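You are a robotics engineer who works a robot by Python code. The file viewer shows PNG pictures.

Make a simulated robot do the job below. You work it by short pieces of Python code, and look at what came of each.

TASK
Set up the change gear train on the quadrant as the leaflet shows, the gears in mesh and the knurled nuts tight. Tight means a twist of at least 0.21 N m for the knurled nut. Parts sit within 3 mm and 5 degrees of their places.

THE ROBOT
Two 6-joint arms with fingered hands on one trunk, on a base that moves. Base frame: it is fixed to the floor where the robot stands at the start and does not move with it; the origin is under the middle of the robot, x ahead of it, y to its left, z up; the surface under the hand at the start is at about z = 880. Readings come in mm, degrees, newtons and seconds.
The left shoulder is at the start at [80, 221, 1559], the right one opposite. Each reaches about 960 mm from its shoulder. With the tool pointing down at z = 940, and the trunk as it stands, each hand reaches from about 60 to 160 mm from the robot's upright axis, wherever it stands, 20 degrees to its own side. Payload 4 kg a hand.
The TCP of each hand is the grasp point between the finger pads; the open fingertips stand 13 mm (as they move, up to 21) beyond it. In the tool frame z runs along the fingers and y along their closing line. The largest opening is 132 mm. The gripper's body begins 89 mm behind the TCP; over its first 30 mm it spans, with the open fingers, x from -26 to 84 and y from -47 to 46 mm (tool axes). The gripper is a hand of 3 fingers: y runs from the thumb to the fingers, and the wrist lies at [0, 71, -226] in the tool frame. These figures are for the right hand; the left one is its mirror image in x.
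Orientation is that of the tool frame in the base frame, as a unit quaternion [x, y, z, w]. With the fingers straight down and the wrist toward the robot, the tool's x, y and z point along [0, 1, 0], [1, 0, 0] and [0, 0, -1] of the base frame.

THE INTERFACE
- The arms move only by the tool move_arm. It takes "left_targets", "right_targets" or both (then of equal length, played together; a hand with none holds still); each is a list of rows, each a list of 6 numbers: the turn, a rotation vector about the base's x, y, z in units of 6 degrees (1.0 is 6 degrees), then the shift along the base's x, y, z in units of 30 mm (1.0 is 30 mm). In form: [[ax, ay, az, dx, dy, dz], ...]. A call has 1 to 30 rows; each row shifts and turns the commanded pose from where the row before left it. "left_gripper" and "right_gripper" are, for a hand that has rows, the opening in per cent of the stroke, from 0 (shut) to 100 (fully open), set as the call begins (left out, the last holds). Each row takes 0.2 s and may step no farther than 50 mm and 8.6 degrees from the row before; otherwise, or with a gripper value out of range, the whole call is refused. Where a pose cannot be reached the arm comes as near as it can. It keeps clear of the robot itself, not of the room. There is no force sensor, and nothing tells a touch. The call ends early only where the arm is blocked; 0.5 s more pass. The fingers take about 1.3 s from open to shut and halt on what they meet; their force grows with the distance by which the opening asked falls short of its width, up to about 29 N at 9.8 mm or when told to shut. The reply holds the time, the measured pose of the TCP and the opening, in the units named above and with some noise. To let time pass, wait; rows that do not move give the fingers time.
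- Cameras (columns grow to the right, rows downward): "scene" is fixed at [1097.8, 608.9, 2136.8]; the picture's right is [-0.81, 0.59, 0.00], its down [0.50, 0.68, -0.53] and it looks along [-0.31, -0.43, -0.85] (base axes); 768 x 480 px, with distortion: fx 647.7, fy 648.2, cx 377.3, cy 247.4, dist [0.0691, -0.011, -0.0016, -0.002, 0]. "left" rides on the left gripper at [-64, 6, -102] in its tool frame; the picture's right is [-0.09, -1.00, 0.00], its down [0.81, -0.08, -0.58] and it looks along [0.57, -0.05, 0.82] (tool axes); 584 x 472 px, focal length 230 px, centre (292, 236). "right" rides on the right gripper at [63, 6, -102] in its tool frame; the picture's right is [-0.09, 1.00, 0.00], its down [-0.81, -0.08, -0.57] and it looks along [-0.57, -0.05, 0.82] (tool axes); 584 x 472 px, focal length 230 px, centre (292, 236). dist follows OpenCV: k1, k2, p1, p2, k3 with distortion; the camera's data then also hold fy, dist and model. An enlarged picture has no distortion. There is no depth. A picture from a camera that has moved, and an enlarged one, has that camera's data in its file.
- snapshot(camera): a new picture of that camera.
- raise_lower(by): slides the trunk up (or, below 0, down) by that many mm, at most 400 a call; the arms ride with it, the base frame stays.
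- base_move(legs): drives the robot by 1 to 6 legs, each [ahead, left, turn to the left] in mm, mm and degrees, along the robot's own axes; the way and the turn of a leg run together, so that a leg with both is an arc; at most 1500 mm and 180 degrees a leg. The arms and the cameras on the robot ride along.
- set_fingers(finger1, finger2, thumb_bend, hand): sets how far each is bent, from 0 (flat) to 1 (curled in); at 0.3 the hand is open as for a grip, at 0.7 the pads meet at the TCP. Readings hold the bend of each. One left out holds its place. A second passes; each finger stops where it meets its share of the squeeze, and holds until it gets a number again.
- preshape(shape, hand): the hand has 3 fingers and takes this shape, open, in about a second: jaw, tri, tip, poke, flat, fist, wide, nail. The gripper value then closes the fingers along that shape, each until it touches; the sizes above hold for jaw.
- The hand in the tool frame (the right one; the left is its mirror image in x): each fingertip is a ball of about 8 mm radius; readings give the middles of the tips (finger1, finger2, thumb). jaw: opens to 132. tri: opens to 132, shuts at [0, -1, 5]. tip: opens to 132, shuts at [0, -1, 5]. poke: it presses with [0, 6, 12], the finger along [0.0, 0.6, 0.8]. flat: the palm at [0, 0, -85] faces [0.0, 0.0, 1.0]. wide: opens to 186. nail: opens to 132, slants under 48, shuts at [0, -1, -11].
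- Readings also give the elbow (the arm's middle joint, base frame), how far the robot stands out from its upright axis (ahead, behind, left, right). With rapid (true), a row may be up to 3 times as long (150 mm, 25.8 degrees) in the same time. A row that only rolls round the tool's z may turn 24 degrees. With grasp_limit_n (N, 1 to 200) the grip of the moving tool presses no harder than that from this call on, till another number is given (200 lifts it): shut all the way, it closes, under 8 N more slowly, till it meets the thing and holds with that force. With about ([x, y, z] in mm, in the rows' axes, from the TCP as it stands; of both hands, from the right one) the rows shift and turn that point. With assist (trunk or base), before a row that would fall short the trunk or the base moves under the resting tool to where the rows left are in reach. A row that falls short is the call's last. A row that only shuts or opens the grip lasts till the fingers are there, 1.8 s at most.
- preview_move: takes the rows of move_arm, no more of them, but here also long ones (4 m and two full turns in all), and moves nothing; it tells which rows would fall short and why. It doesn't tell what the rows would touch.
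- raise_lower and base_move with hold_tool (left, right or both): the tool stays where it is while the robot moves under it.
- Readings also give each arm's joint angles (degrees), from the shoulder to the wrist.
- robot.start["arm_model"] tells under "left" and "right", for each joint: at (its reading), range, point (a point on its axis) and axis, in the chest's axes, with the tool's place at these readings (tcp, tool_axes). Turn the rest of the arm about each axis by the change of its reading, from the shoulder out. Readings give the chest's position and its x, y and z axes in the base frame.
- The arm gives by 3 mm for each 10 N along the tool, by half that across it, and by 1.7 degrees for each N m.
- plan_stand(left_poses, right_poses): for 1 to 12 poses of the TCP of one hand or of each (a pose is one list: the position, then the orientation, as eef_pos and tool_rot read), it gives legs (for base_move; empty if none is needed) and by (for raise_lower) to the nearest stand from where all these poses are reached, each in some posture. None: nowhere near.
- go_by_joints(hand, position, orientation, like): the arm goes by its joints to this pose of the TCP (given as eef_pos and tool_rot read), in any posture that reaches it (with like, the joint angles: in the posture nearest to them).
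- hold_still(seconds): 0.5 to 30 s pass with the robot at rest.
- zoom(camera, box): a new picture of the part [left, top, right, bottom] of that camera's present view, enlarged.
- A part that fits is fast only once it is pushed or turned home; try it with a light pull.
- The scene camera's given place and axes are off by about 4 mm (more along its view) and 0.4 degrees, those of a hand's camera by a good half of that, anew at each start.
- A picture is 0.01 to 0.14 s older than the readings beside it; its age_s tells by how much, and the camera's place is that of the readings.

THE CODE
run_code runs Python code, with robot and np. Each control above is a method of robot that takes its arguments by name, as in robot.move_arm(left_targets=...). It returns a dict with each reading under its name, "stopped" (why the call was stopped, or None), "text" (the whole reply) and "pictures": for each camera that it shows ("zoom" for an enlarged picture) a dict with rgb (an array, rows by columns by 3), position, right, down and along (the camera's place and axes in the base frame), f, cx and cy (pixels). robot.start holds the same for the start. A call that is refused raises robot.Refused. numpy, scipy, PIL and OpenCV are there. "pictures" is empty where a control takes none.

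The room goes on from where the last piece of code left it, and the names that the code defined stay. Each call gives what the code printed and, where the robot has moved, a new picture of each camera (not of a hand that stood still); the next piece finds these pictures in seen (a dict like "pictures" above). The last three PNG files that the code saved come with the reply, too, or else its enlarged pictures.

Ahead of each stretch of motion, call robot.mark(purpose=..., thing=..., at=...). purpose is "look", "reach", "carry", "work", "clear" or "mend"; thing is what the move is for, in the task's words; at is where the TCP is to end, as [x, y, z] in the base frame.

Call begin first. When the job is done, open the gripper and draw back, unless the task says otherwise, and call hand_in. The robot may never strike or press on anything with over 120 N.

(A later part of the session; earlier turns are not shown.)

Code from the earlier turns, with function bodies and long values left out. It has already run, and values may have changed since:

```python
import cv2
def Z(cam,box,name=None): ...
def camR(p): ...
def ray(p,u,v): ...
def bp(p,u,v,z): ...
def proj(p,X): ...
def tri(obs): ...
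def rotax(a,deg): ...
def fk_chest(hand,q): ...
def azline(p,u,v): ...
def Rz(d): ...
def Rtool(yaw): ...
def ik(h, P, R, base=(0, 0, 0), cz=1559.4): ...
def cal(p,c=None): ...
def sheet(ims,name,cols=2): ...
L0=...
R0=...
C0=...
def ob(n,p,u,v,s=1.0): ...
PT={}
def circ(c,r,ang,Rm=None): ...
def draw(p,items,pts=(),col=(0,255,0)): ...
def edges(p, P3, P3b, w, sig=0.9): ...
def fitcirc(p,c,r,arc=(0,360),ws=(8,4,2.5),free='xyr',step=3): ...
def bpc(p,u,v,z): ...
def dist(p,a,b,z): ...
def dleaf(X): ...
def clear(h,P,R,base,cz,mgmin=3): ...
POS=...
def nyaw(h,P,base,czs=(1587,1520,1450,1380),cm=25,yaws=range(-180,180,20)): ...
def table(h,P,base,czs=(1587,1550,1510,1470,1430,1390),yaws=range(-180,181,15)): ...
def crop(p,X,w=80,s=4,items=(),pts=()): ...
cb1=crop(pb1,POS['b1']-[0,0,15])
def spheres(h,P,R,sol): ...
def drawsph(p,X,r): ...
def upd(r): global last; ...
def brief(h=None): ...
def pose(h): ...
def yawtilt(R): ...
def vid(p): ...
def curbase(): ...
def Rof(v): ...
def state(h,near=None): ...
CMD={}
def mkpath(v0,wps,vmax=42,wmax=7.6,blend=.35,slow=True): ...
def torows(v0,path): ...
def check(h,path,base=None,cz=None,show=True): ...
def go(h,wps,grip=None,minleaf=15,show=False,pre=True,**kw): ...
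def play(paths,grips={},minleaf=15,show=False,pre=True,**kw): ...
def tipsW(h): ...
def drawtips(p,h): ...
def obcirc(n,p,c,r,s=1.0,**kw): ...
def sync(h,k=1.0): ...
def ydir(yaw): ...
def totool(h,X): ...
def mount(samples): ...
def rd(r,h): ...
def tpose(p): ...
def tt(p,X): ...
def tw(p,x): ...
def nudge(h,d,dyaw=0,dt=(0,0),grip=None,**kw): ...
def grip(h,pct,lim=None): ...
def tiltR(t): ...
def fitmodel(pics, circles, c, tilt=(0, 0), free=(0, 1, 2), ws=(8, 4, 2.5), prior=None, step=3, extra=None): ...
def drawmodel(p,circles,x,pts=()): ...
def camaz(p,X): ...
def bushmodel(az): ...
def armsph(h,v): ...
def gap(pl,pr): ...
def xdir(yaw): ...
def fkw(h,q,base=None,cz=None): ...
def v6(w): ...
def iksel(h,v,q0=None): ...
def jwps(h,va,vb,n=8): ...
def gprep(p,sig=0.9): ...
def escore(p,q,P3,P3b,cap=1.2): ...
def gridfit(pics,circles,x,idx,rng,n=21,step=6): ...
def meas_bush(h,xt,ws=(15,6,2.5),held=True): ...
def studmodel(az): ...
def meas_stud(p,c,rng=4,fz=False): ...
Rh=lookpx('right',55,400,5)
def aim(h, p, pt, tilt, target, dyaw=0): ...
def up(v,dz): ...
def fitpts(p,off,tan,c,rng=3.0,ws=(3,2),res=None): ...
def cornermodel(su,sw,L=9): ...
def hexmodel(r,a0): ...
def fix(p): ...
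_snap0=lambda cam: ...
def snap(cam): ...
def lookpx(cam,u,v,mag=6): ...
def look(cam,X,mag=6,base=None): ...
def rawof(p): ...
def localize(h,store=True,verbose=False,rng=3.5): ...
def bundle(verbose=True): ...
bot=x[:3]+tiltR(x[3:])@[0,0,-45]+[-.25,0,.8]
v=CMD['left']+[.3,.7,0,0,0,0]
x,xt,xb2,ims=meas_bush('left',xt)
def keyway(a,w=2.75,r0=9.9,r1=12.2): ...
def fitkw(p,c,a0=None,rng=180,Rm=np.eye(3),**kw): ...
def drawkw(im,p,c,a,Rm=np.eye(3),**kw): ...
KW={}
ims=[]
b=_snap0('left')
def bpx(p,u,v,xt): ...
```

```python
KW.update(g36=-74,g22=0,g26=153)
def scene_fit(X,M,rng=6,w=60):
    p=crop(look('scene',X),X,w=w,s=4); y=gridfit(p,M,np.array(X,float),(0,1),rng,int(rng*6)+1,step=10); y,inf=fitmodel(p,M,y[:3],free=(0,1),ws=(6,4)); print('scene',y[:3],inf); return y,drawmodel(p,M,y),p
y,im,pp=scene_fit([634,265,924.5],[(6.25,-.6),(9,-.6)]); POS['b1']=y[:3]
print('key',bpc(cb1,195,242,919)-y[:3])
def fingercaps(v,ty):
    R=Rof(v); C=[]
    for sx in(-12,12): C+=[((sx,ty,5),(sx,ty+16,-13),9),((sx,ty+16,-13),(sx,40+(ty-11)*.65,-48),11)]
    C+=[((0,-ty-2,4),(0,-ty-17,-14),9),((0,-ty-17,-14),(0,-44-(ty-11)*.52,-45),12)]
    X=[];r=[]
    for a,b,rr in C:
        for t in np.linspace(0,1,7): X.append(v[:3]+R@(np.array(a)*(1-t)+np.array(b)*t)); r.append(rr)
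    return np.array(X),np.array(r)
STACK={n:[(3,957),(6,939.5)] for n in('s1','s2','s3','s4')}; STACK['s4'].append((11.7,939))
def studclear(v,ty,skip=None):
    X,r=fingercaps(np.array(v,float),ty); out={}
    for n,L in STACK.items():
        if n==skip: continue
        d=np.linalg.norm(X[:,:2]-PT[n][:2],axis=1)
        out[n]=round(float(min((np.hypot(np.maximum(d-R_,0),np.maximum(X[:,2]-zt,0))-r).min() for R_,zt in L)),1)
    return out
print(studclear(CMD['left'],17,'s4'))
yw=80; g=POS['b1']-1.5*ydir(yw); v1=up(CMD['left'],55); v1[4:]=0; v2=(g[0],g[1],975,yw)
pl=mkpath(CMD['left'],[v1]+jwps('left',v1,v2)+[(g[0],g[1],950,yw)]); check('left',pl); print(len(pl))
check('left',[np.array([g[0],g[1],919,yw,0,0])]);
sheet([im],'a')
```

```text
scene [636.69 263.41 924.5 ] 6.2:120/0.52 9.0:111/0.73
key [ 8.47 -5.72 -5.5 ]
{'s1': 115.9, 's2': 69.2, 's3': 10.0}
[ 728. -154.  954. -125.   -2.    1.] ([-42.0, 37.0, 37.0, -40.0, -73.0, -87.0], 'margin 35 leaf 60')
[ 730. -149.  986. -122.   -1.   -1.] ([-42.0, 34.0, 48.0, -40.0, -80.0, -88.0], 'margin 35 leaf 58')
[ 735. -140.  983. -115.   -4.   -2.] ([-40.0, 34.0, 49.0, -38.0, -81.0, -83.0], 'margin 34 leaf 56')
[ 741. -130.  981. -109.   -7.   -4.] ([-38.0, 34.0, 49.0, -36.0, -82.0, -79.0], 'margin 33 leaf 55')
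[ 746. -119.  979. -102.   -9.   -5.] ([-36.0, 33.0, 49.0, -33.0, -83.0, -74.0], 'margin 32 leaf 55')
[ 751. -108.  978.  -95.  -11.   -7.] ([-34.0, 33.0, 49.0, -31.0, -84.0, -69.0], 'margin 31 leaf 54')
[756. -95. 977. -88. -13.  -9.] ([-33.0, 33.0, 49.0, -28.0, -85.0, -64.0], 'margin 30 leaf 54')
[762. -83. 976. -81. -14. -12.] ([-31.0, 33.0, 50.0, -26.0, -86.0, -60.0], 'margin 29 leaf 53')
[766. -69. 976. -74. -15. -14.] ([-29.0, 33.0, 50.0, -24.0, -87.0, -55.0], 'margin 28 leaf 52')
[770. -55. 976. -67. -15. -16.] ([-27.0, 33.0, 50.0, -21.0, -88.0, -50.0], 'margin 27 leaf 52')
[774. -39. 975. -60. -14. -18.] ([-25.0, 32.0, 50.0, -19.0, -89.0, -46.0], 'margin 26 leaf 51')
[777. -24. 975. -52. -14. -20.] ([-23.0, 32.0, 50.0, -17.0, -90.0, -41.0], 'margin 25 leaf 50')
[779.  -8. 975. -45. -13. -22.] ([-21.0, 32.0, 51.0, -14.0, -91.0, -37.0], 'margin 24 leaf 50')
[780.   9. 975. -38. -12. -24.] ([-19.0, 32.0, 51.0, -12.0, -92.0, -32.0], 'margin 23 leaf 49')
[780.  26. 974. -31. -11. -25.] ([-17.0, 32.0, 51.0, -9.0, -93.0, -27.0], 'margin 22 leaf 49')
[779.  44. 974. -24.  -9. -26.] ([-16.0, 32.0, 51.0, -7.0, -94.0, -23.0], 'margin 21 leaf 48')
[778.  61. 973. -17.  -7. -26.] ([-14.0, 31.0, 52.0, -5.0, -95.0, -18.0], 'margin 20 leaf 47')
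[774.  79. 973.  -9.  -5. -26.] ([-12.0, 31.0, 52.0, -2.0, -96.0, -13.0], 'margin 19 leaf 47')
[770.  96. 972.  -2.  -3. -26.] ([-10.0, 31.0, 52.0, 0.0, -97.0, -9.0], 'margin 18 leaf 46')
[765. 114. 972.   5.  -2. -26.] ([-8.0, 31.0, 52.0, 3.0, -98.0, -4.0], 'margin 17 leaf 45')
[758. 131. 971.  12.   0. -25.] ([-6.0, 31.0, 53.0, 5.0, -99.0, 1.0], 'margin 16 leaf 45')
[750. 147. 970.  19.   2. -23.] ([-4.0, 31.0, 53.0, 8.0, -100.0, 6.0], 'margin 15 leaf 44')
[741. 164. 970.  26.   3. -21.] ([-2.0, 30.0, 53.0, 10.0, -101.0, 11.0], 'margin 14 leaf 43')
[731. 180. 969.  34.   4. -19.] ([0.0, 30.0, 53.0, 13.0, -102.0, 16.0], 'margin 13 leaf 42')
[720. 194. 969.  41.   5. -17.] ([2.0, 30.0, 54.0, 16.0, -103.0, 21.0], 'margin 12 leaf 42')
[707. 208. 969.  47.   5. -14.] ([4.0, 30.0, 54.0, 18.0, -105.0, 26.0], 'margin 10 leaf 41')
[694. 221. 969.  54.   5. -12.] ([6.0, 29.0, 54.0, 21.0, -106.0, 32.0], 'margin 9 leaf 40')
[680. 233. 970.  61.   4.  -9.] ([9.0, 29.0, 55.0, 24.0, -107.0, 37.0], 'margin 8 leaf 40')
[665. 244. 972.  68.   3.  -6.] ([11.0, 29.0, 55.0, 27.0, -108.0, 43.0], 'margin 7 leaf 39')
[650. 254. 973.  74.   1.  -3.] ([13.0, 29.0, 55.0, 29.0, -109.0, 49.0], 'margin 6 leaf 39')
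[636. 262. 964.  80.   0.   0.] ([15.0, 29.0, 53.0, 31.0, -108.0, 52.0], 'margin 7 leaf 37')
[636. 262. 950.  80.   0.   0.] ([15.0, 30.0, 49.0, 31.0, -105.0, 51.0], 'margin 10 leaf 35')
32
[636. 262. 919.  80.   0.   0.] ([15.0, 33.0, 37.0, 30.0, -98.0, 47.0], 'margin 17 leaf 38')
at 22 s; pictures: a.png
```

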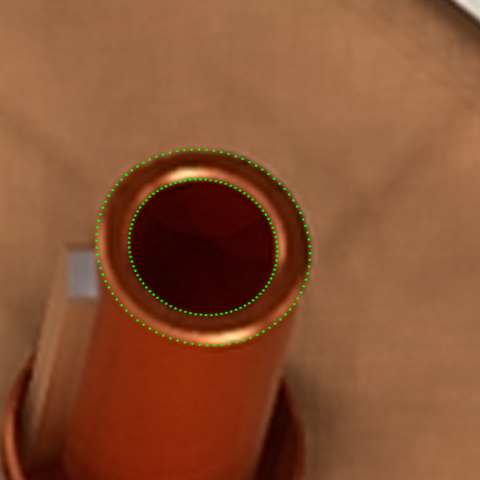

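```python
def leave(h,pct,dz,thing,tilt0=False):
    # open the fingers and rise off the part
    v=up(CMD[h],dz)
    if tilt0: v[4:]=0
    robot.mark(purpose='clear',thing=thing,at=[float(a) for a in v[:3]])
    return play({h:np.r_[[CMD[h]],mkpath(CMD[h],[v],vmax=30,slow=False)]},{h:pct},pre=False)
leave('left',17,52,'bush',True)
robot.mark(purpose='reach',thing='bush',at=[g[0],g[1],919])
go('left',jwps('left',CMD['left'],v2)+[(g[0],g[1],950,yw)],grip=32,wmax=8.4)
def meas_table(h,c,M,rng=5,fz=True):
    p=look(h,c); y=gridfit(p,M,np.array(c,float),(0,1),rng,int(rng*8)+1,step=10); y,inf=fitmodel(p,M,y[:3],free=(0,1,2) if fz else (0,1),ws=(5,3,2))
    print('part',y[:3],inf,'tool',tt(p,y[:3]),'picTCP',tpose(p)[0]); return y,p,drawmodel(p,M,y)
BT=[(6.85,0),(8.45,0)]
y,p,im=meas_table('left',POS['b1'],BT); sheet([im,look('left',POS['b1']-[0,0,35])],'a')
```

```text
left t 24.2 cmd [ 727.57 -153.91  983.71 -125.01    0.      0.  ] err [-0.17 -0.19 -1.01 -0.01  0.03  0.11] open 22.6 cz 1586.2 tips [[-11.4, 19.7, 5.1], [12.3, 18.8, 5.8], [-0.5, -20.3, 3.8]]
left t 31.0 cmd [636.43 261.93 950.    80.     0.     0.  ] err [-1.73 -0.93  0.3  -0.21 -0.11  0.01] open 42.1 cz 1586.1 tips [[-11.2, 29.1, 4.6], [12.3, 28.9, 6.7], [-0.9, -29.9, 3.7]]
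part [637.6  264.51 925.48] 6.8:112/0.24 8.4:96/0.36 tool [-1.44  3.31 26.1 ] picTCP [635.59 261.52 951.58]
at 31 s; pictures: scene, left, a.png
```

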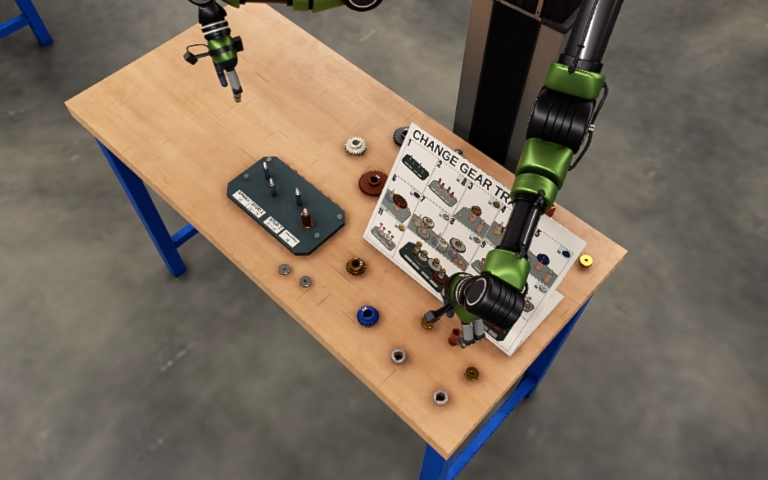

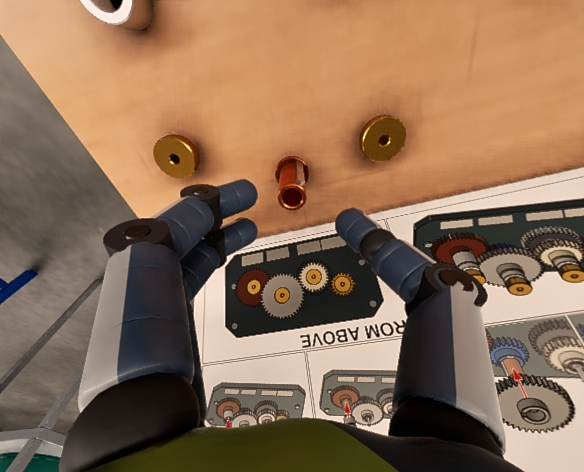

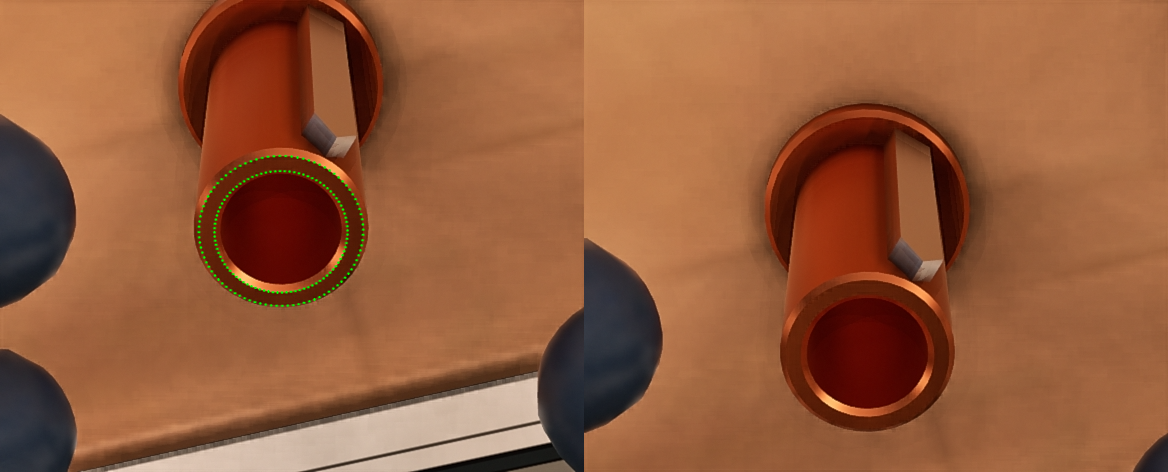

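```python
pk=look('left',y[:3]-[0,0,22]); c=y[:3]; az=camaz(pk,c)
print('az',az)
for r_,dz,arc in[(12.42,-41,105),(13,-41.6,100),(13,-44,60)]:
    print(r_,dz,fitcirc(pk,c+[0,0,dz],r_,arc=(az-arc,az+arc),ws=(2.5,2),free='zr'))
sheet([crop(pk,c-[0,0,22],w=200,s=2.2)],'a')
for n in('n1','n2'):
    pp=look('left',PT[n]); o=fitcirc(pp,PT[n],3.3,ws=(25,10,4)); o=fitcirc(pp,o[0],13.4,ws=(6,3)); print(n,o); ob(n,rawof(pp),*proj(cal(pp),o[0]),1.5)
ob('b1',rawof(p),*proj(cal(p),c),1.0); ys_,im_,pp=scene_fit(POS['b1'],[(6.25,-.6),(9,-.6)]) ; ob('b1',rawof(pp),*proj(cal(pp),ys_[:3]),4)
sheet([im_],'b')
ck=crop(pk,c-[0,0,22],w=200,s=2.2)
```

```text
az -4.657793450847219
12.42 -41 (array([637.6 , 264.51, 884.42]), np.float64(12.348525255295108), 0.2253906809220685, 63)
13 -41.6 (array([637.6 , 264.51, 883.62]), np.float64(13.095498241773008), 0.24572436076032342, 62)
13 -44 (array([637.6 , 264.51, 881.32]), np.float64(13.134463077458435), 0.15946092777930854, 37)
n1 (array([659.43, 201.94, 895.84]), np.float64(13.45868911435312), 0.23206014895225957, 107)
n2 (array([659.34, 343.52, 895.84]), np.float64(13.491927126176195), 0.2961616342619703, 104)
scene [636.76 263.47 924.5 ] 6.2:120/0.55 9.0:102/0.91
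at 31 s; pictures: a.png, b.png
```

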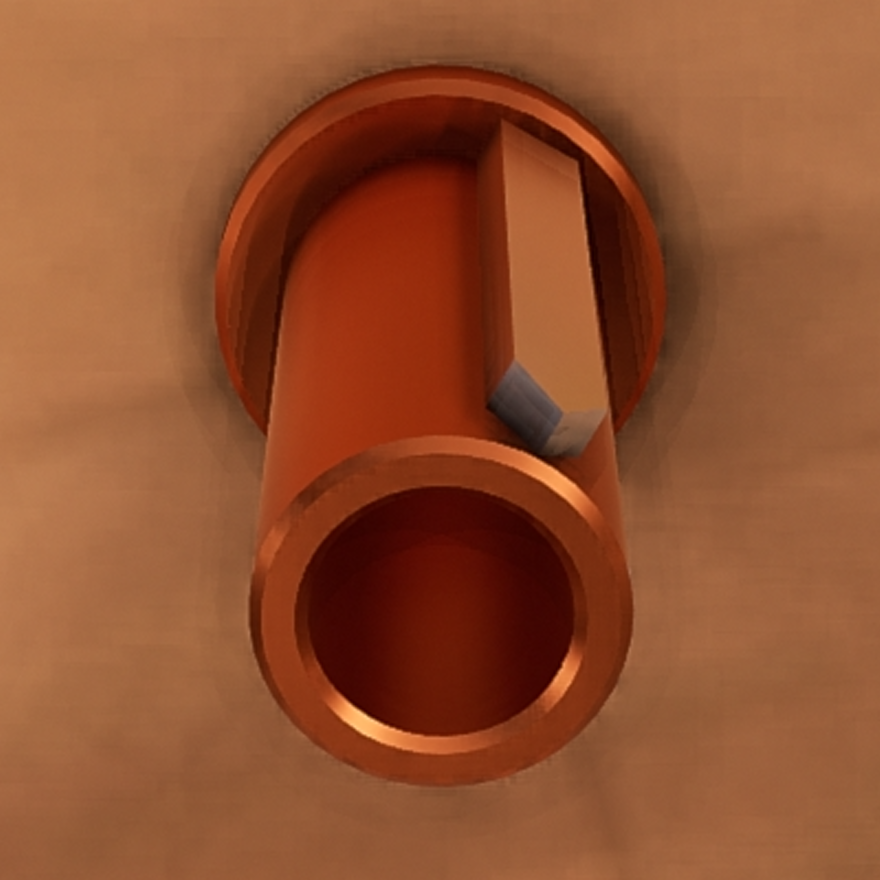

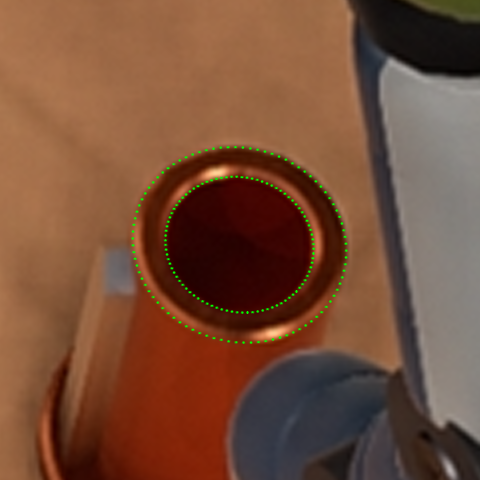

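```python
A_=bpc(ck,503,120,c[2]-41)-c;B_=bpc(ck,578,160,c[2]-41)-c; m=(A_+B_)/2; print(A_,B_,'w',np.linalg.norm(A_-B_),'r',np.linalg.norm(m[:2]),'dir',np.degrees(np.arctan2(m[1],m[0])))
for nm,xy,(u,v) in [('sh1',A_,(515,360)),('sh2',B_,(608,408)),('ridge',m,(563,412))]:
    zs=np.arange(-12,0,.05); e=[np.linalg.norm(proj(cal(ck),c+[xy[0],xy[1],z])-[u,v]) for z in zs]; print(nm,zs[np.argmin(e)],min(e))
V=bundle()
BT=[(6.8,0),(8.39,0)]; BL=44.4
def meas_bush(h,xt,held=True,tr=5):
    b=snap(h); c=tw(b,xt); P,R=tpose(b); az=camaz(b,c)
    p=look(h,c,base=b); pf=look(h,c+[0,0,-41],base=b)
    lo,hi=(-105,105)
    if held: lo,hi=(-110,35) if (Rz(az+60)@[1,0,0])@R[:,1]>0 else (-35,110)
    M=[(6.8,0,None,[0]),(8.39,0,None,[0]),(12.28,-40.75,(az+lo,az+hi),[1]),(13,-41.5,(az+lo,az+hi),[1]),(13,-43.8,(az+max(lo,-70),az+min(hi,70)),[1])]
    x=gridfit([p],M[:2],np.r_[c,0,0],(0,1),3,25); x,_=fitmodel([p],M[:2],x[:3],(0,0),ws=(5,2.5))
    x=gridfit([p,pf],M[2:],x,(3,4),tr,41); x,inf=fitmodel([p,pf],M,x[:3],x[3:],free=(0,1,2,3,4),ws=(3,2))
    bot=x[:3]+tiltR(x[3:])@[0,0,-BL]
    print('bush top',x[:3],'tilt',x[3:],'bottom',bot,'tool top',tt(p,x[:3]),'tool bottom',tt(p,bot),inf,'| pic TCP',P,yawtilt(R)[1])
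    return x,tt(p,x[:3]),bot,[drawmodel(p,M[:2],x),drawmodel(pf,M[2:],x)]
def grasp_cmd(h,p,contact,yaw,a,ct):
    # command that puts tool point ct on the world point 'contact' (seen in picture p), thumb side lowered by a degrees
    P,R=tpose(p); t=-a*xdir(yaw)[:2]; v=np.r_[0,0,0,yaw,t]; v[:3]=CMD[h][:3]+(np.array(contact)-Rof(v)@np.array(ct,float))-P; return v
y,p,im=meas_table('left',POS['b1'],BT)
v=grasp_cmd('left',p,y[:3]-[0,0,11],80,3.5,[-.1,2.0,4.6]); print(v); check('left',[v])
go('left',[up(v,14),v],vmax=20)
x,xt,bot,ims=meas_bush('left',[0,2.8,-6.4],held=False); sheet(ims,'a')
```

```text
[ 10.66  -4.46 -41.  ] [  8.08  -8.5  -41.  ] w 4.793367773062128 r 11.389226789489902 dir -34.666901224722096
sh1 -4.749999999999897 2.5040906849664157
sh2 -4.549999999999894 0.3682353481638424
ridge -1.299999999999848 2.6763611332351873
{'scene': array([ 1.35,  0.33,  5.45, -0.12,  0.24,  0.07]), 'left': array([-2.86,  0.02, -0.62, -0.09,  0.01, -0.  ]), 'right': array([ 2.17,  0.39, -1.11,  0.04,  0.17, -0.  ])}
{'b0_old': [655.2, 131.1, 924.1], 'b1': [637.6, 264.0, 925.3], 'bolt': [698.2, -367.6, 897.2], 'bolt2': [727.2, -114.7, 897.2], 'bolt3': [656.0, -127.2, 897.2], 'bolt4': [769.2, -355.2, 897.2], 'corner': [794.3, 433.4, 879.7], 'g36': [530.7, -163.2, 900.5], 'l2a': [783.7, -222.9, 894.5], 'n1': [659.2, 201.7, 895.6], 'n2': [659.2, 342.6, 895.7], 'pc1': [677.9, -366.0, 894.2], 'pc2': [703.4, -383.7, 894.2], 's1': [730.3, -320.3, 956.9], 's2': [744.2, -269.3, 956.9], 's3': [711.1, -212.2, 956.9], 's4': [726.4, -155.9, 956.9], 'sp1': [755.2, 226.0, 899.5], 'sp2': [741.0, 343.2, 899.5], 'w1': [831.2, -89.6, 888.4], 'w2': [810.8, -35.9, 888.4]}
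rms 0.32004466625654165 worst [('sp1', 'scene', np.float64(1.4)), ('s1', 'scene', np.float64(1.3)), ('g36', 'scene', np.float64(1.1)), ('corner', 'left', np.float64(0.9))]
spacing [52.91, 66.02, 58.29]
part [637.73 264.02 925.66] 6.8:101/0.25 8.4:96/0.36 tool [-1.77  3.39 25.66] picTCP [635.4  261.01 951.32]
[638.27 262.72 917.8   80.     3.45  -0.61]
[638. 263. 918.  80.   3.  -1.] ([14.0, 31.0, 42.0, 28.0, -97.0, 48.0], 'margin 18 leaf 30')
left t 32.1 cmd [638.27 262.72 917.8   80.     3.45  -0.61] err [-0.67 -0.42  2.2  -0.33 -0.51 -0.  ] open 42.1 cz 1586.1 tips [[-11.2, 29.1, 4.6], [12.3, 28.9, 6.7], [-0.9, -29.9, 3.7]]
bush top [636.68 263.96 924.45] tilt [0.01 0.19] bottom [636.54 263.97 880.05] tool top [ 1.34  2.22 -5.83] tool bottom [ 1.34 -0.28 38.5 ] 6.8:93/0.35 8.4:105/0.39 12.3:70/0.27 13.0:70/0.25 13.0:46/0.49 | pic TCP [637.65 261.87 918.51] [ 3.18 -0.38]
at 32 s; pictures: scene, left, a.png
```

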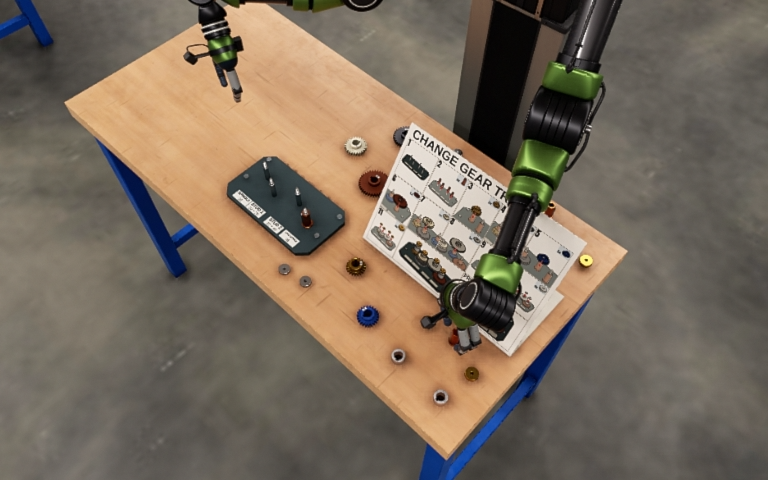

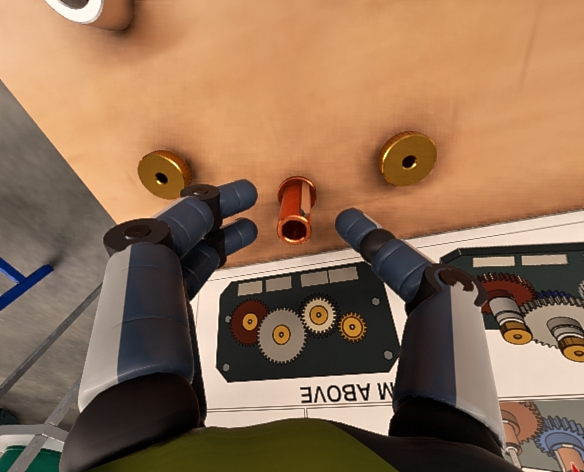

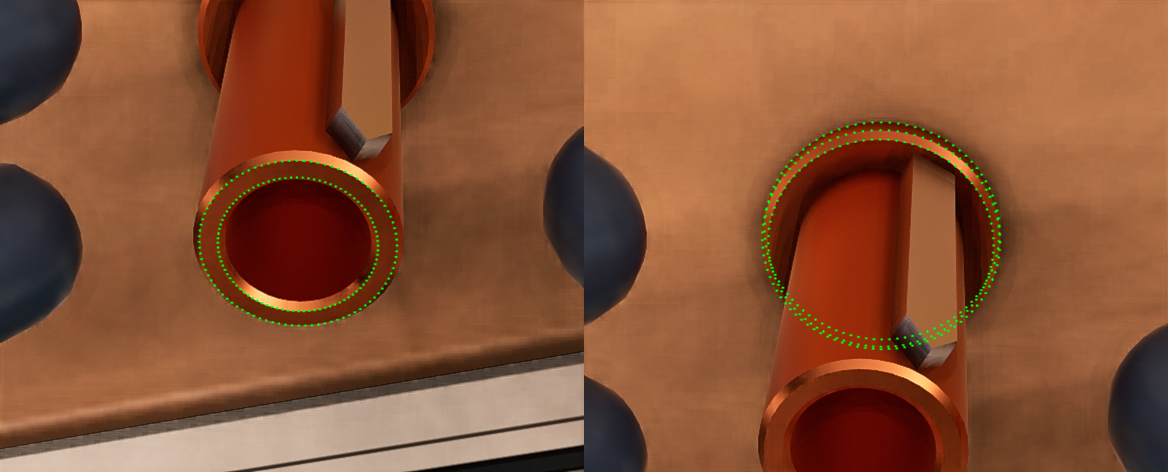

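```python
def closeon(h,d,lim,pct=0):
    v=CMD[h]+np.r_[d,0,0,0]; return play({h:np.array([v,v,v])},{h:pct},pre=False,grasp_limit_n=lim)
R=Rof(CMD['left']); closeon('left',R@[1.4,-.3,0]*[1,1,0],12)
x,xt,bot,ims=meas_bush('left',[0,2.8,-6.4]); sheet(ims,'a')
yw=106; h3=PT['s3']+20*xdir(yw); t=-3.5*xdir(yw)[:2]
v1=up(CMD['left'],45); v2=np.r_[h3[0],h3[1],1004,yw,t]
pl=mkpath(CMD['left'],[v1,np.r_[700,120,1010,95,t],np.r_[720,-90,1015,104,t],v2]); check('left',pl); print(gap(pl,[CMD['right']]))
check('left',[np.r_[PT['s3'][:2],z,yw,t] for z in(1000,960,931)]);print(studclear(np.r_[PT['s3'][:2]-2*ydir(yw)[:2],932,yw,t],19,'s3'))
```

```text
left t 33.4 cmd [636.84 262.66 917.8   80.     3.45  -0.61] err [ 0.06 -0.66  0.9  -0.33 -0.51 -0.  ] open 12.5 cz 1586.1 tips [[-12.4, 13.4, 4.5], [11.7, 11.5, 5.1], [-0.6, -16.9, 4.0]]
bush top [637.49 262.93 925.1 ] tilt [-0.09  0.25] bottom [637.3  262.86 880.7 ] tool top [-0.03  1.75 -6.92] tool bottom [ 0.09 -0.75 37.41] 6.8:118/0.24 8.4:114/0.27 12.3:45/0.26 13.0:45/0.25 13.0:33/0.51 | pic TCP [637.21 261.59 918.09] [ 3.06 -0.47]
[637. 263. 939.  80.   3.  -1.] ([14.0, 29.0, 50.0, 28.0, -102.0, 51.0], 'margin 13 leaf 29')
[644. 245. 969.  82.   3.  -0.] ([12.0, 26.0, 58.0, 30.0, -106.0, 57.0], 'margin 9 leaf 31')
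[660. 211. 980.  85.   3.  -0.] ([8.0, 25.0, 62.0, 33.0, -104.0, 65.0], 'margin 11 leaf 32')
[675. 177. 991.  89.   3.   0.] ([4.0, 25.0, 65.0, 35.0, -102.0, 73.0], 'margin 13 leaf 34')
[ 689.  142. 1001.   92.    3.    1.] ([0.0, 25.0, 67.0, 36.0, -100.0, 80.0], 'margin 15 leaf 35')
[ 699.  105. 1008.   95.    3.    1.] ([-4.0, 24.0, 69.0, 37.0, -97.0, 87.0], 'margin 18 leaf 36')
[ 705.   66. 1011.   97.    3.    1.] ([-8.0, 24.0, 70.0, 37.0, -93.0, 92.0], 'margin 22 leaf 36')
[ 709.   27. 1012.   99.    3.    1.] ([-12.0, 23.0, 71.0, 37.0, -90.0, 97.0], 'margin 25 leaf 36')
[ 713.  -12. 1013.  101.    3.    1.] ([-16.0, 23.0, 71.0, 36.0, -87.0, 102.0], 'margin 28 leaf 37')
[ 716.  -50. 1014.  102.    3.    1.] ([-21.0, 24.0, 70.0, 35.0, -83.0, 107.0], 'margin 32 leaf 39')
[ 716.  -90. 1014.  104.    3.    1.] ([-25.0, 25.0, 69.0, 34.0, -79.0, 111.0], 'margin 36 leaf 41')
[ 711. -128. 1012.  105.    3.    1.] ([-29.0, 25.0, 68.0, 33.0, -76.0, 115.0], 'margin 39 leaf 42')
[ 703. -166. 1008.  105.    3.    1.] ([-33.0, 25.0, 67.0, 32.0, -73.0, 119.0], 'margin 42 leaf 44')
[ 695. -204. 1005.  106.    3.    1.] ([-37.0, 26.0, 65.0, 30.0, -69.0, 122.0], 'margin 46 leaf 46')
[ 692. -218. 1004.  106.    3.    1.] ([-39.0, 27.0, 64.0, 30.0, -68.0, 124.0], 'margin 47 leaf 47')
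[395, 391, 386, 381, 375, 366, 357, 344, 331, 317, 300, 261, 223, 184, 171]
[ 711. -212. 1000.  106.    3.    1.] ([-37.0, 30.0, 58.0, 31.0, -67.0, 121.0], 'margin 48 leaf 51')
[ 711. -212.  960.  106.    3.    1.] ([-37.0, 32.0, 48.0, 33.0, -60.0, 116.0], 'margin 46 leaf 43')
[ 711. -212.  931.  106.    3.    1.] ([-37.0, 35.0, 37.0, 36.0, -54.0, 111.0], 'margin 35 leaf 42')
{'s1': 45.2, 's2': 8.8, 's4': 4.9}
at 33 s; pictures: scene, left, a.png
```

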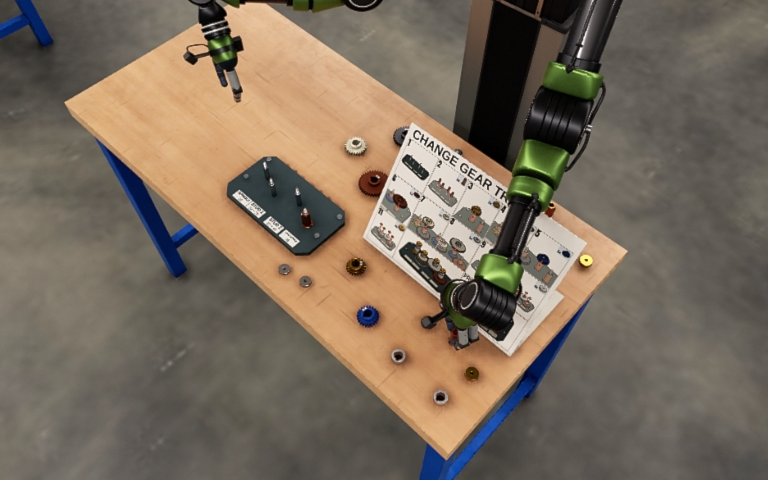

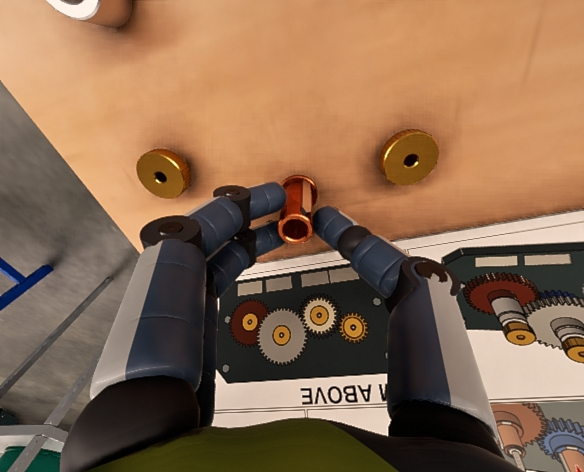

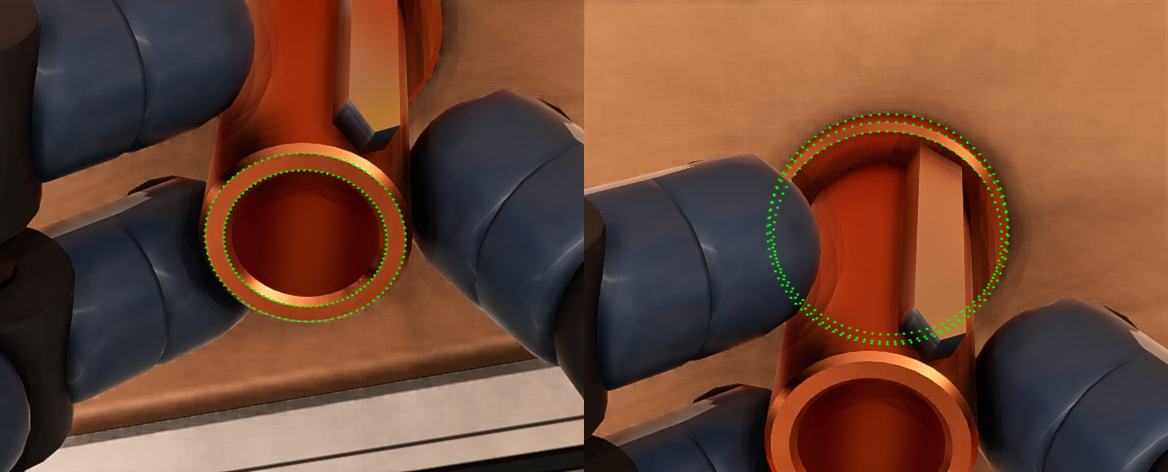

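```python
robot.mark(purpose='carry',thing='bush',at=[711,-212,932])
play({'left':np.r_[[CMD['left']],pl]})
localize('left'); x,xt,bot,ims=meas_bush('left',xt)
def see_studs(h,names):
    b=snap(h); out={}
    for n in names:
        p=look(h,PT[n]-[0,0,6],base=b); y,inf,im=meas_stud(p,PT[n],2); out[n]=(y,p,im); print(n,y[:3]-PT[n],inf)
    return out
so=see_studs('left',['s3','s2']); sheet(ims+[so[n][2] for n in so],'a')
```

```text
left t 37.2 cmd [ 691.86 -217.68 1004.    106.      3.36    0.96] err [-0.96 -0.12  1.7  -0.36 -0.12 -0.17] open 10.3 cz 1587.3 tips [[-11.8, 10.5, 5.2], [12.5, 8.0, 4.5], [-0.5, -13.7, 2.7]]
localize left n 6 dv [ 0.29  0.01 -0.08  0.    0.02 -0.05] px {'l0a': 0.2, 'l1a': 0.3, 'l2a': 0.4, 'l2c': 0.6, 'l4c': 0.6, 'bolt3': 2.7}
bush top [ 692.19 -216.61 1012.87] tilt [-1.32  0.66] bottom [ 691.67 -217.63  968.48] tool top [-1.33  2.95 -7.66] tool bottom [-0.62 -0.5  36.6 ] 6.8:117/0.22 8.4:108/0.26 12.3:49/0.26 13.0:49/0.23 13.0:33/0.25 | pic TCP [ 691.57 -219.37 1005.05] [3.22 0.99]
s3 [-0.03  0.07  0.  ] 2.0:120/0.36 6.0:92/0.74 5.4:65/0.66
s2 [-0.07 -0.37  0.  ] 2.0:98/0.30 6.0:76/0.88 5.4:62/0.42
at 37 s; pictures: scene, left, a.png
```

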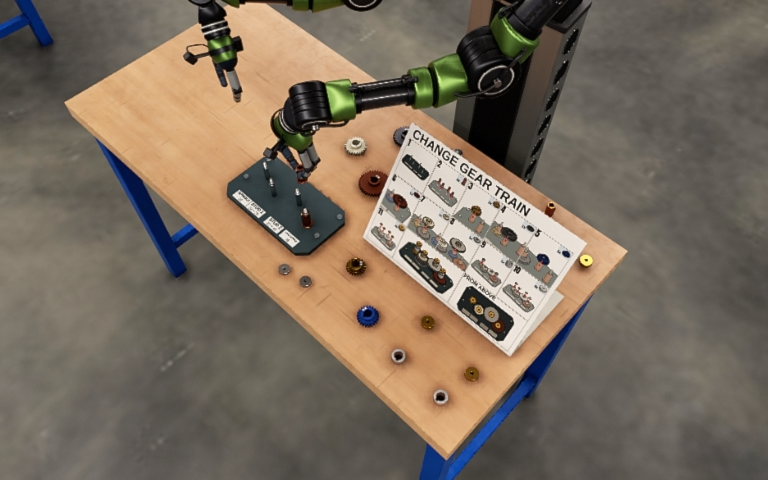

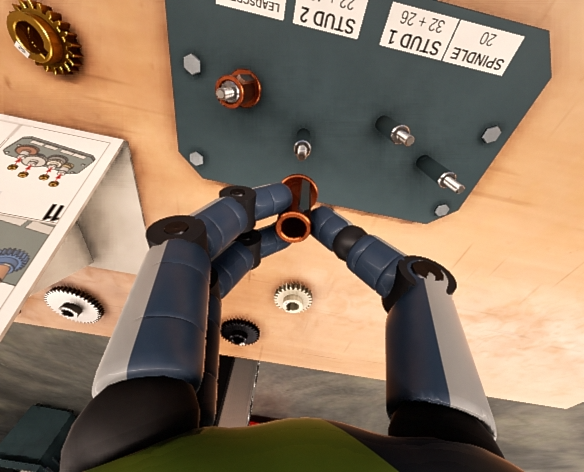

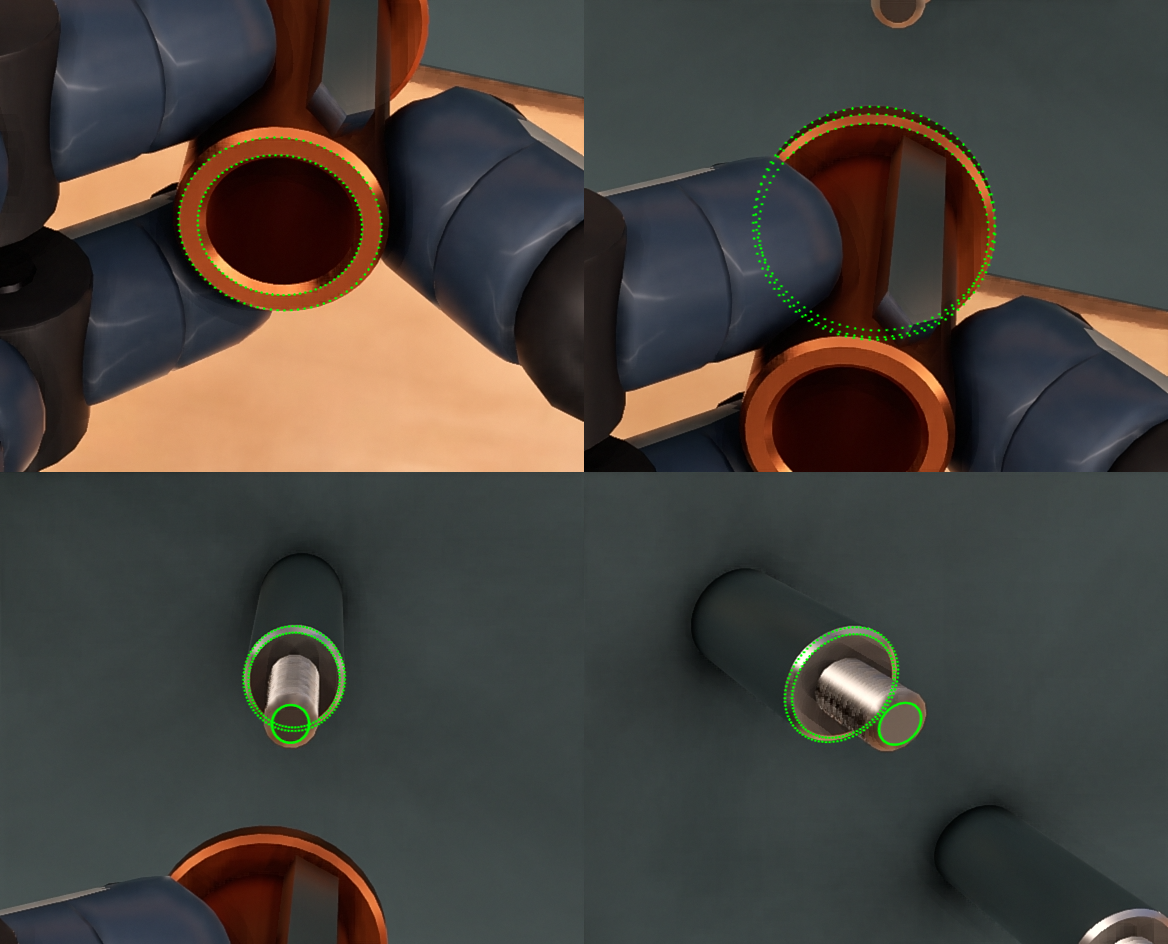

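```python
so.update(see_studs('left',['s1']))
for n,(y,p,im) in so.items(): ob(n,rawof(p),*proj(cal(p),y[:3]),1.0)
p=look('left',PT['s4']); o=fitcirc(p,PT['s4'],2,ws=(6,3)); print(o); ob('s4',rawof(p),*proj(cal(p),o[0]),1.0)
V=bundle()
G40=look('left',[370,-10,895]); G32=look('left',POS['g32']); G20=look('left',POS['g20']); G26=look('left',POS['g26'])
x,xt,bot,ims=meas_bush('left',xt)
v=aim('left',snap('left'),bot,x[3:],[*PT['s3'][:2],943]); print(v)
go('left',[up(v,19),v],vmax=14,blend=.25)
localize('left'); x,xt,bot,ims=meas_bush('left',xt); print('off',bot-PT['s3'])
sheet([G40,G32,G20,G26],'a')
```

```text
s1 [0.2  0.13 0.  ] 2.0:105/0.31 6.0:45/0.85 5.4:61/0.60
(array([ 726.21, -155.78,  956.88]), np.float64(1.9895758775574854), 0.14444626705175473, 120)
{'scene': array([ 2.  ,  0.35,  6.16, -0.12,  0.22,  0.09]), 'left': array([-2.73, -0.09, -0.6 , -0.1 , -0.02, -0.01]), 'right': array([ 2.38,  0.25, -1.29,  0.01,  0.12, -0.02])}
{'b0_old': [655.3, 131.1, 924.0], 'b1': [637.6, 264.0, 925.2], 'bolt': [698.2, -367.3, 897.4], 'bolt2': [727.2, -114.6, 897.4], 'bolt3': [656.3, -126.9, 897.4], 'bolt4': [769.2, -355.0, 897.4], 'corner': [794.3, 433.3, 879.7], 'g36': [530.8, -163.1, 900.5], 'l2a': [783.6, -222.8, 894.5], 'n1': [659.3, 201.7, 895.6], 'n2': [659.2, 342.5, 895.6], 'pc1': [677.9, -365.9, 894.2], 'pc2': [703.3, -383.5, 894.2], 's1': [730.4, -320.0, 957.0], 's2': [744.0, -269.4, 957.0], 's3': [711.0, -212.0, 957.0], 's4': [726.2, -155.7, 957.0], 'sp1': [755.2, 226.0, 899.5], 'sp2': [741.0, 343.1, 899.5], 'w1': [831.1, -89.5, 888.3], 'w2': [810.7, -35.9, 888.3]}
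rms 0.3354584557998946 worst [('sp1', 'scene', np.float64(1.4)), ('s1', 'scene', np.float64(1.0)), ('g36', 'scene', np.float64(1.0)), ('corner', 'left', np.float64(0.9))]
spacing [52.38, 66.26, 58.24]
bush top [ 692.14 -216.47 1012.84] tilt [-1.31  0.68] bottom [ 691.62 -217.48  968.45] tool top [-1.39  2.86 -7.58] tool bottom [-0.68 -0.57 36.68] 6.8:116/0.23 8.4:107/0.25 12.3:49/0.25 13.0:49/0.24 13.0:33/0.24 | pic TCP [ 691.44 -219.17 1005.1 ] [3.2 1. ]
[ 710.83 -213.    978.5   106.03    4.67    0.28]
left t 39.3 cmd [ 710.83 -213.    978.5   106.03    4.67    0.28] err [-1.63  0.6   1.8  -0.39 -0.33  0.08] open 10.3 cz 1587.3 tips [[-11.8, 10.5, 5.2], [12.5, 8.0, 4.5], [-0.5, -13.7, 2.7]]
localize left n 10 dv [-0.38 -0.05  0.81  0.01 -0.03 -0.07] px {'l0a': 0.7, 'l1a': 0.5, 'l1b': 1.0, 'l2a': 0.4, 'l2b': 0.8, 'l2c': 0.3, 'l2d': 1.3, 'l4c': 0.9, 'l4a': 0.4, 'bolt2': 1.8}
bush top [ 711.16 -210.93  987.  ] tilt [-0.08  0.07] bottom [ 711.11 -210.99  942.6 ] tool top [-1.41  2.87 -7.58] tool bottom [-0.67 -0.58 36.68] 6.8:120/0.23 8.4:108/0.24 12.3:49/0.27 13.0:49/0.23 13.0:31/0.47 | pic TCP [ 710.54 -213.47  979.2 ] [4.47 0.37]
off [  0.08   0.97 -14.42]
at 39 s; pictures: scene, left, a.png
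```

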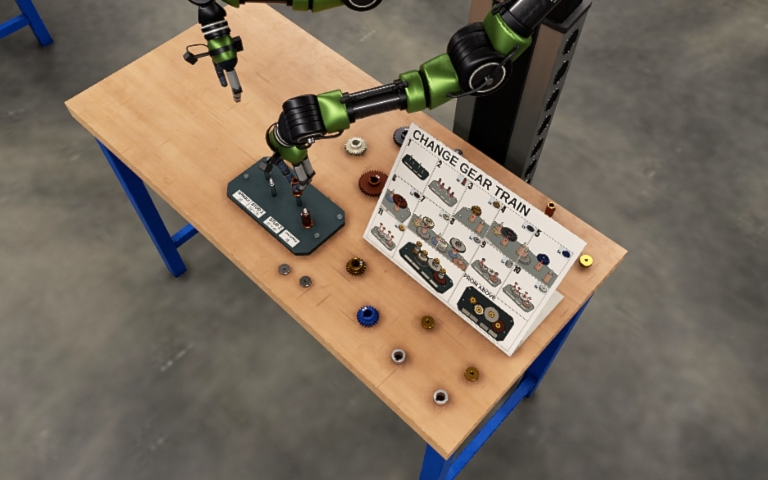

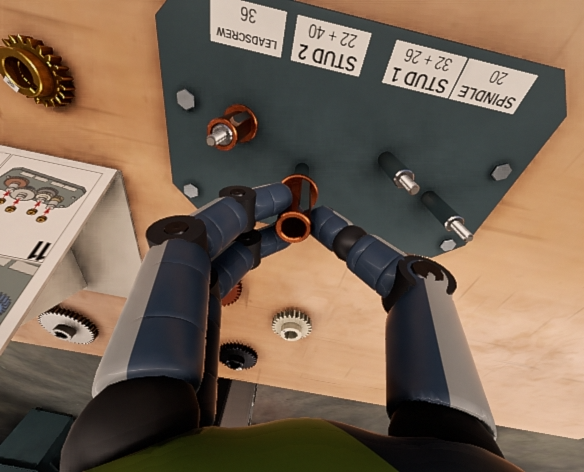

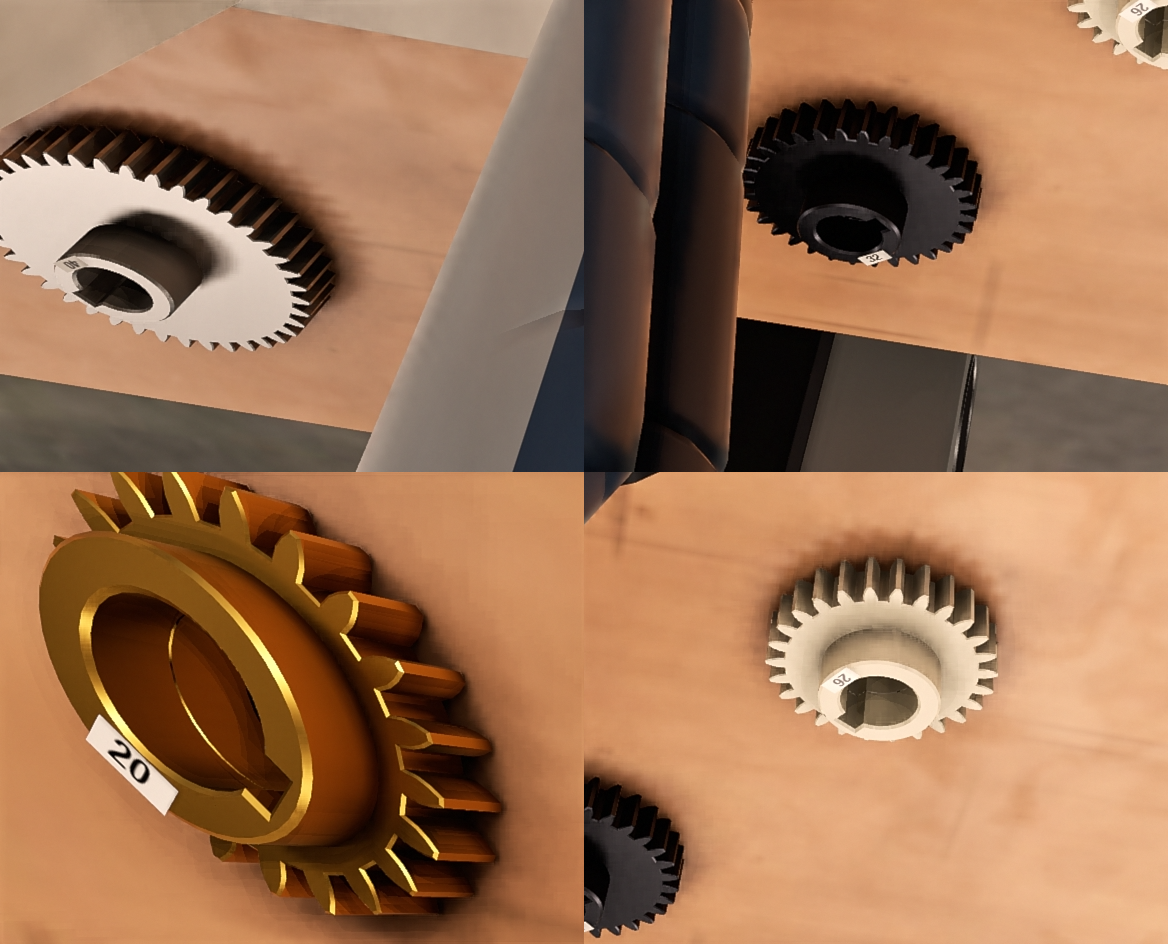

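```python
def seat_bush(h,n,x,xt,bot):
    v=aim(h,snap(h),bot,x[3:],[*PT[n][:2],bot[2]-.5])
    play({h:np.array([v,up(v,-3),up(v,-7),up(v,-12)])},pre=False)
    localize(h); x2,xt2,bot,ims=meas_bush(h,xt); print('off',bot-PT[n],'slip',xt2-xt)
    if abs(xt2[2]-xt[2])>1.5 or np.linalg.norm(bot[:2]-PT[n][:2])>.9: sheet(ims,'a'); raise RuntimeError('not on the shank')
    d=bot[2]-PT['pc1'][2]; gp=x2[:3]+(bot-x2[:3])*.25; v=CMD[h].copy(); v[:2]+=PT[n][:2]-gp[:2]
    play({h:np.array([up(v,-d*k) for k in(.16,.43,.7,.9,1)])},pre=False)
    localize(h); x2,xt2,bot,ims=meas_bush(h,xt2); print('off',bot-PT[n],'plate',PT['pc1'][2]); return x2,xt2,bot,ims
x,xt,bot,ims=seat_bush('left','s3',x,xt,bot); sheet(ims,'a')
STACK['s3'].append((11.7,939))
POS['g40']=bpc(G40,113,288,900); print('g40',POS['g40'],bpc(G40,92,297,900)-POS['g40'],bpc(Rh|{'cam':'right'},411,221,900))
POS['g32']=bpc(G32,849-584,232,900); print('g32',POS['g32'],'label',bpc(G32,874-584,258,900)-POS['g32'])
for n,(u,v,z) in dict(b3=(278,374,924.4),w4=(124,215,888),n4=(52,309,895.6)).items(): POS[n]=bpc(Rh,u,v,z); print(n,POS[n])
print(bpc(Rh,351,262,882),bpc(Rh,246,67,880),bpc(Rh,286,32,880),bpc(G40,238,8,880))
```

```text
left t 40.4 cmd [ 710.71 -214.02  965.99  106.03    4.75    0.22] err [-0.71  0.72  1.91 -0.39 -0.29  0.17] open 10.5 cz 1587.3 tips [[-11.8, 10.5, 5.2], [12.5, 8.0, 4.5], [-0.5, -13.7, 2.7]]
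localize left n 9 dv [-0.75  0.15 -0.39  0.02  0.   -0.1 ] px {'l0a': 0.5, 'l1a': 0.4, 'l1b': 1.3, 'l2a': 0.3, 'l2b': 1.0, 'l2c': 0.2, 'l4c': 0.5, 'l4a': 0.7, 'bolt2': 1.4}
bush top [ 710.72 -212.17  975.29] tilt [ 0.51 -0.32] bottom [ 710.97 -211.78  930.89] tool top [-1.24  2.68 -7.67] tool bottom [-0.91 -0.48 36.61] 6.8:118/0.24 8.4:107/0.25 12.3:48/0.22 13.0:49/0.23 13.0:32/0.53 | pic TCP [ 710.21 -214.47  967.41] [4.55 0.37]
off [ -0.05   0.18 -26.13] slip [ 0.16 -0.19 -0.09]
left t 41.9 cmd [ 710.95 -213.9   929.34  106.03    4.75    0.22] err [-0.75  2.    1.96 -0.39 -0.41  0.15] open 10.6 cz 1587.3 tips [[-11.8, 10.5, 5.2], [11.7, 8.7, 3.9], [-0.5, -13.7, 2.7]]
localize left n 7 dv [ 0.27  0.25  0.47  0.01  0.04 -0.03] px {'l1a': 0.8, 'l1b': 1.6, 'l2a': 0.7, 'l2c': 0.1, 'l4c': 0.9, 'l4a': 1.6, 'bolt2': 2.0}
bush top [ 710.81 -211.98  938.64] tilt [-0.02  0.07] bottom [ 710.76 -212.    894.24] tool top [-1.47  2.57 -7.9 ] tool bottom [-0.79 -0.87 36.36] 6.8:101/0.25 8.4:90/0.20 12.3:48/0.26 13.0:49/0.23 13.0:29/0.52 | pic TCP [ 710.03 -214.23  930.55] [4.49 0.43]
off [ -0.27  -0.04 -62.78] plate 894.2400393946743
g40 [332.84  34.52 900.  ] [-7.2   6.33  0.  ] [330.4   34.03 900.  ]
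g32 [ 380.6  -232.26  900.  ] label [-9.73 -9.52  0.  ]
b3 [260.47 150.04 924.4 ]
w4 [345.23 184.37 888.  ]
n4 [284.72 288.67 895.6 ]
[262.17 148.78 882.  ] [425.2   41.53 880.  ] [442.55   4.47 880.  ] [434.02   5.98 880.  ]
at 42 s; pictures: scene, left, a.png
```

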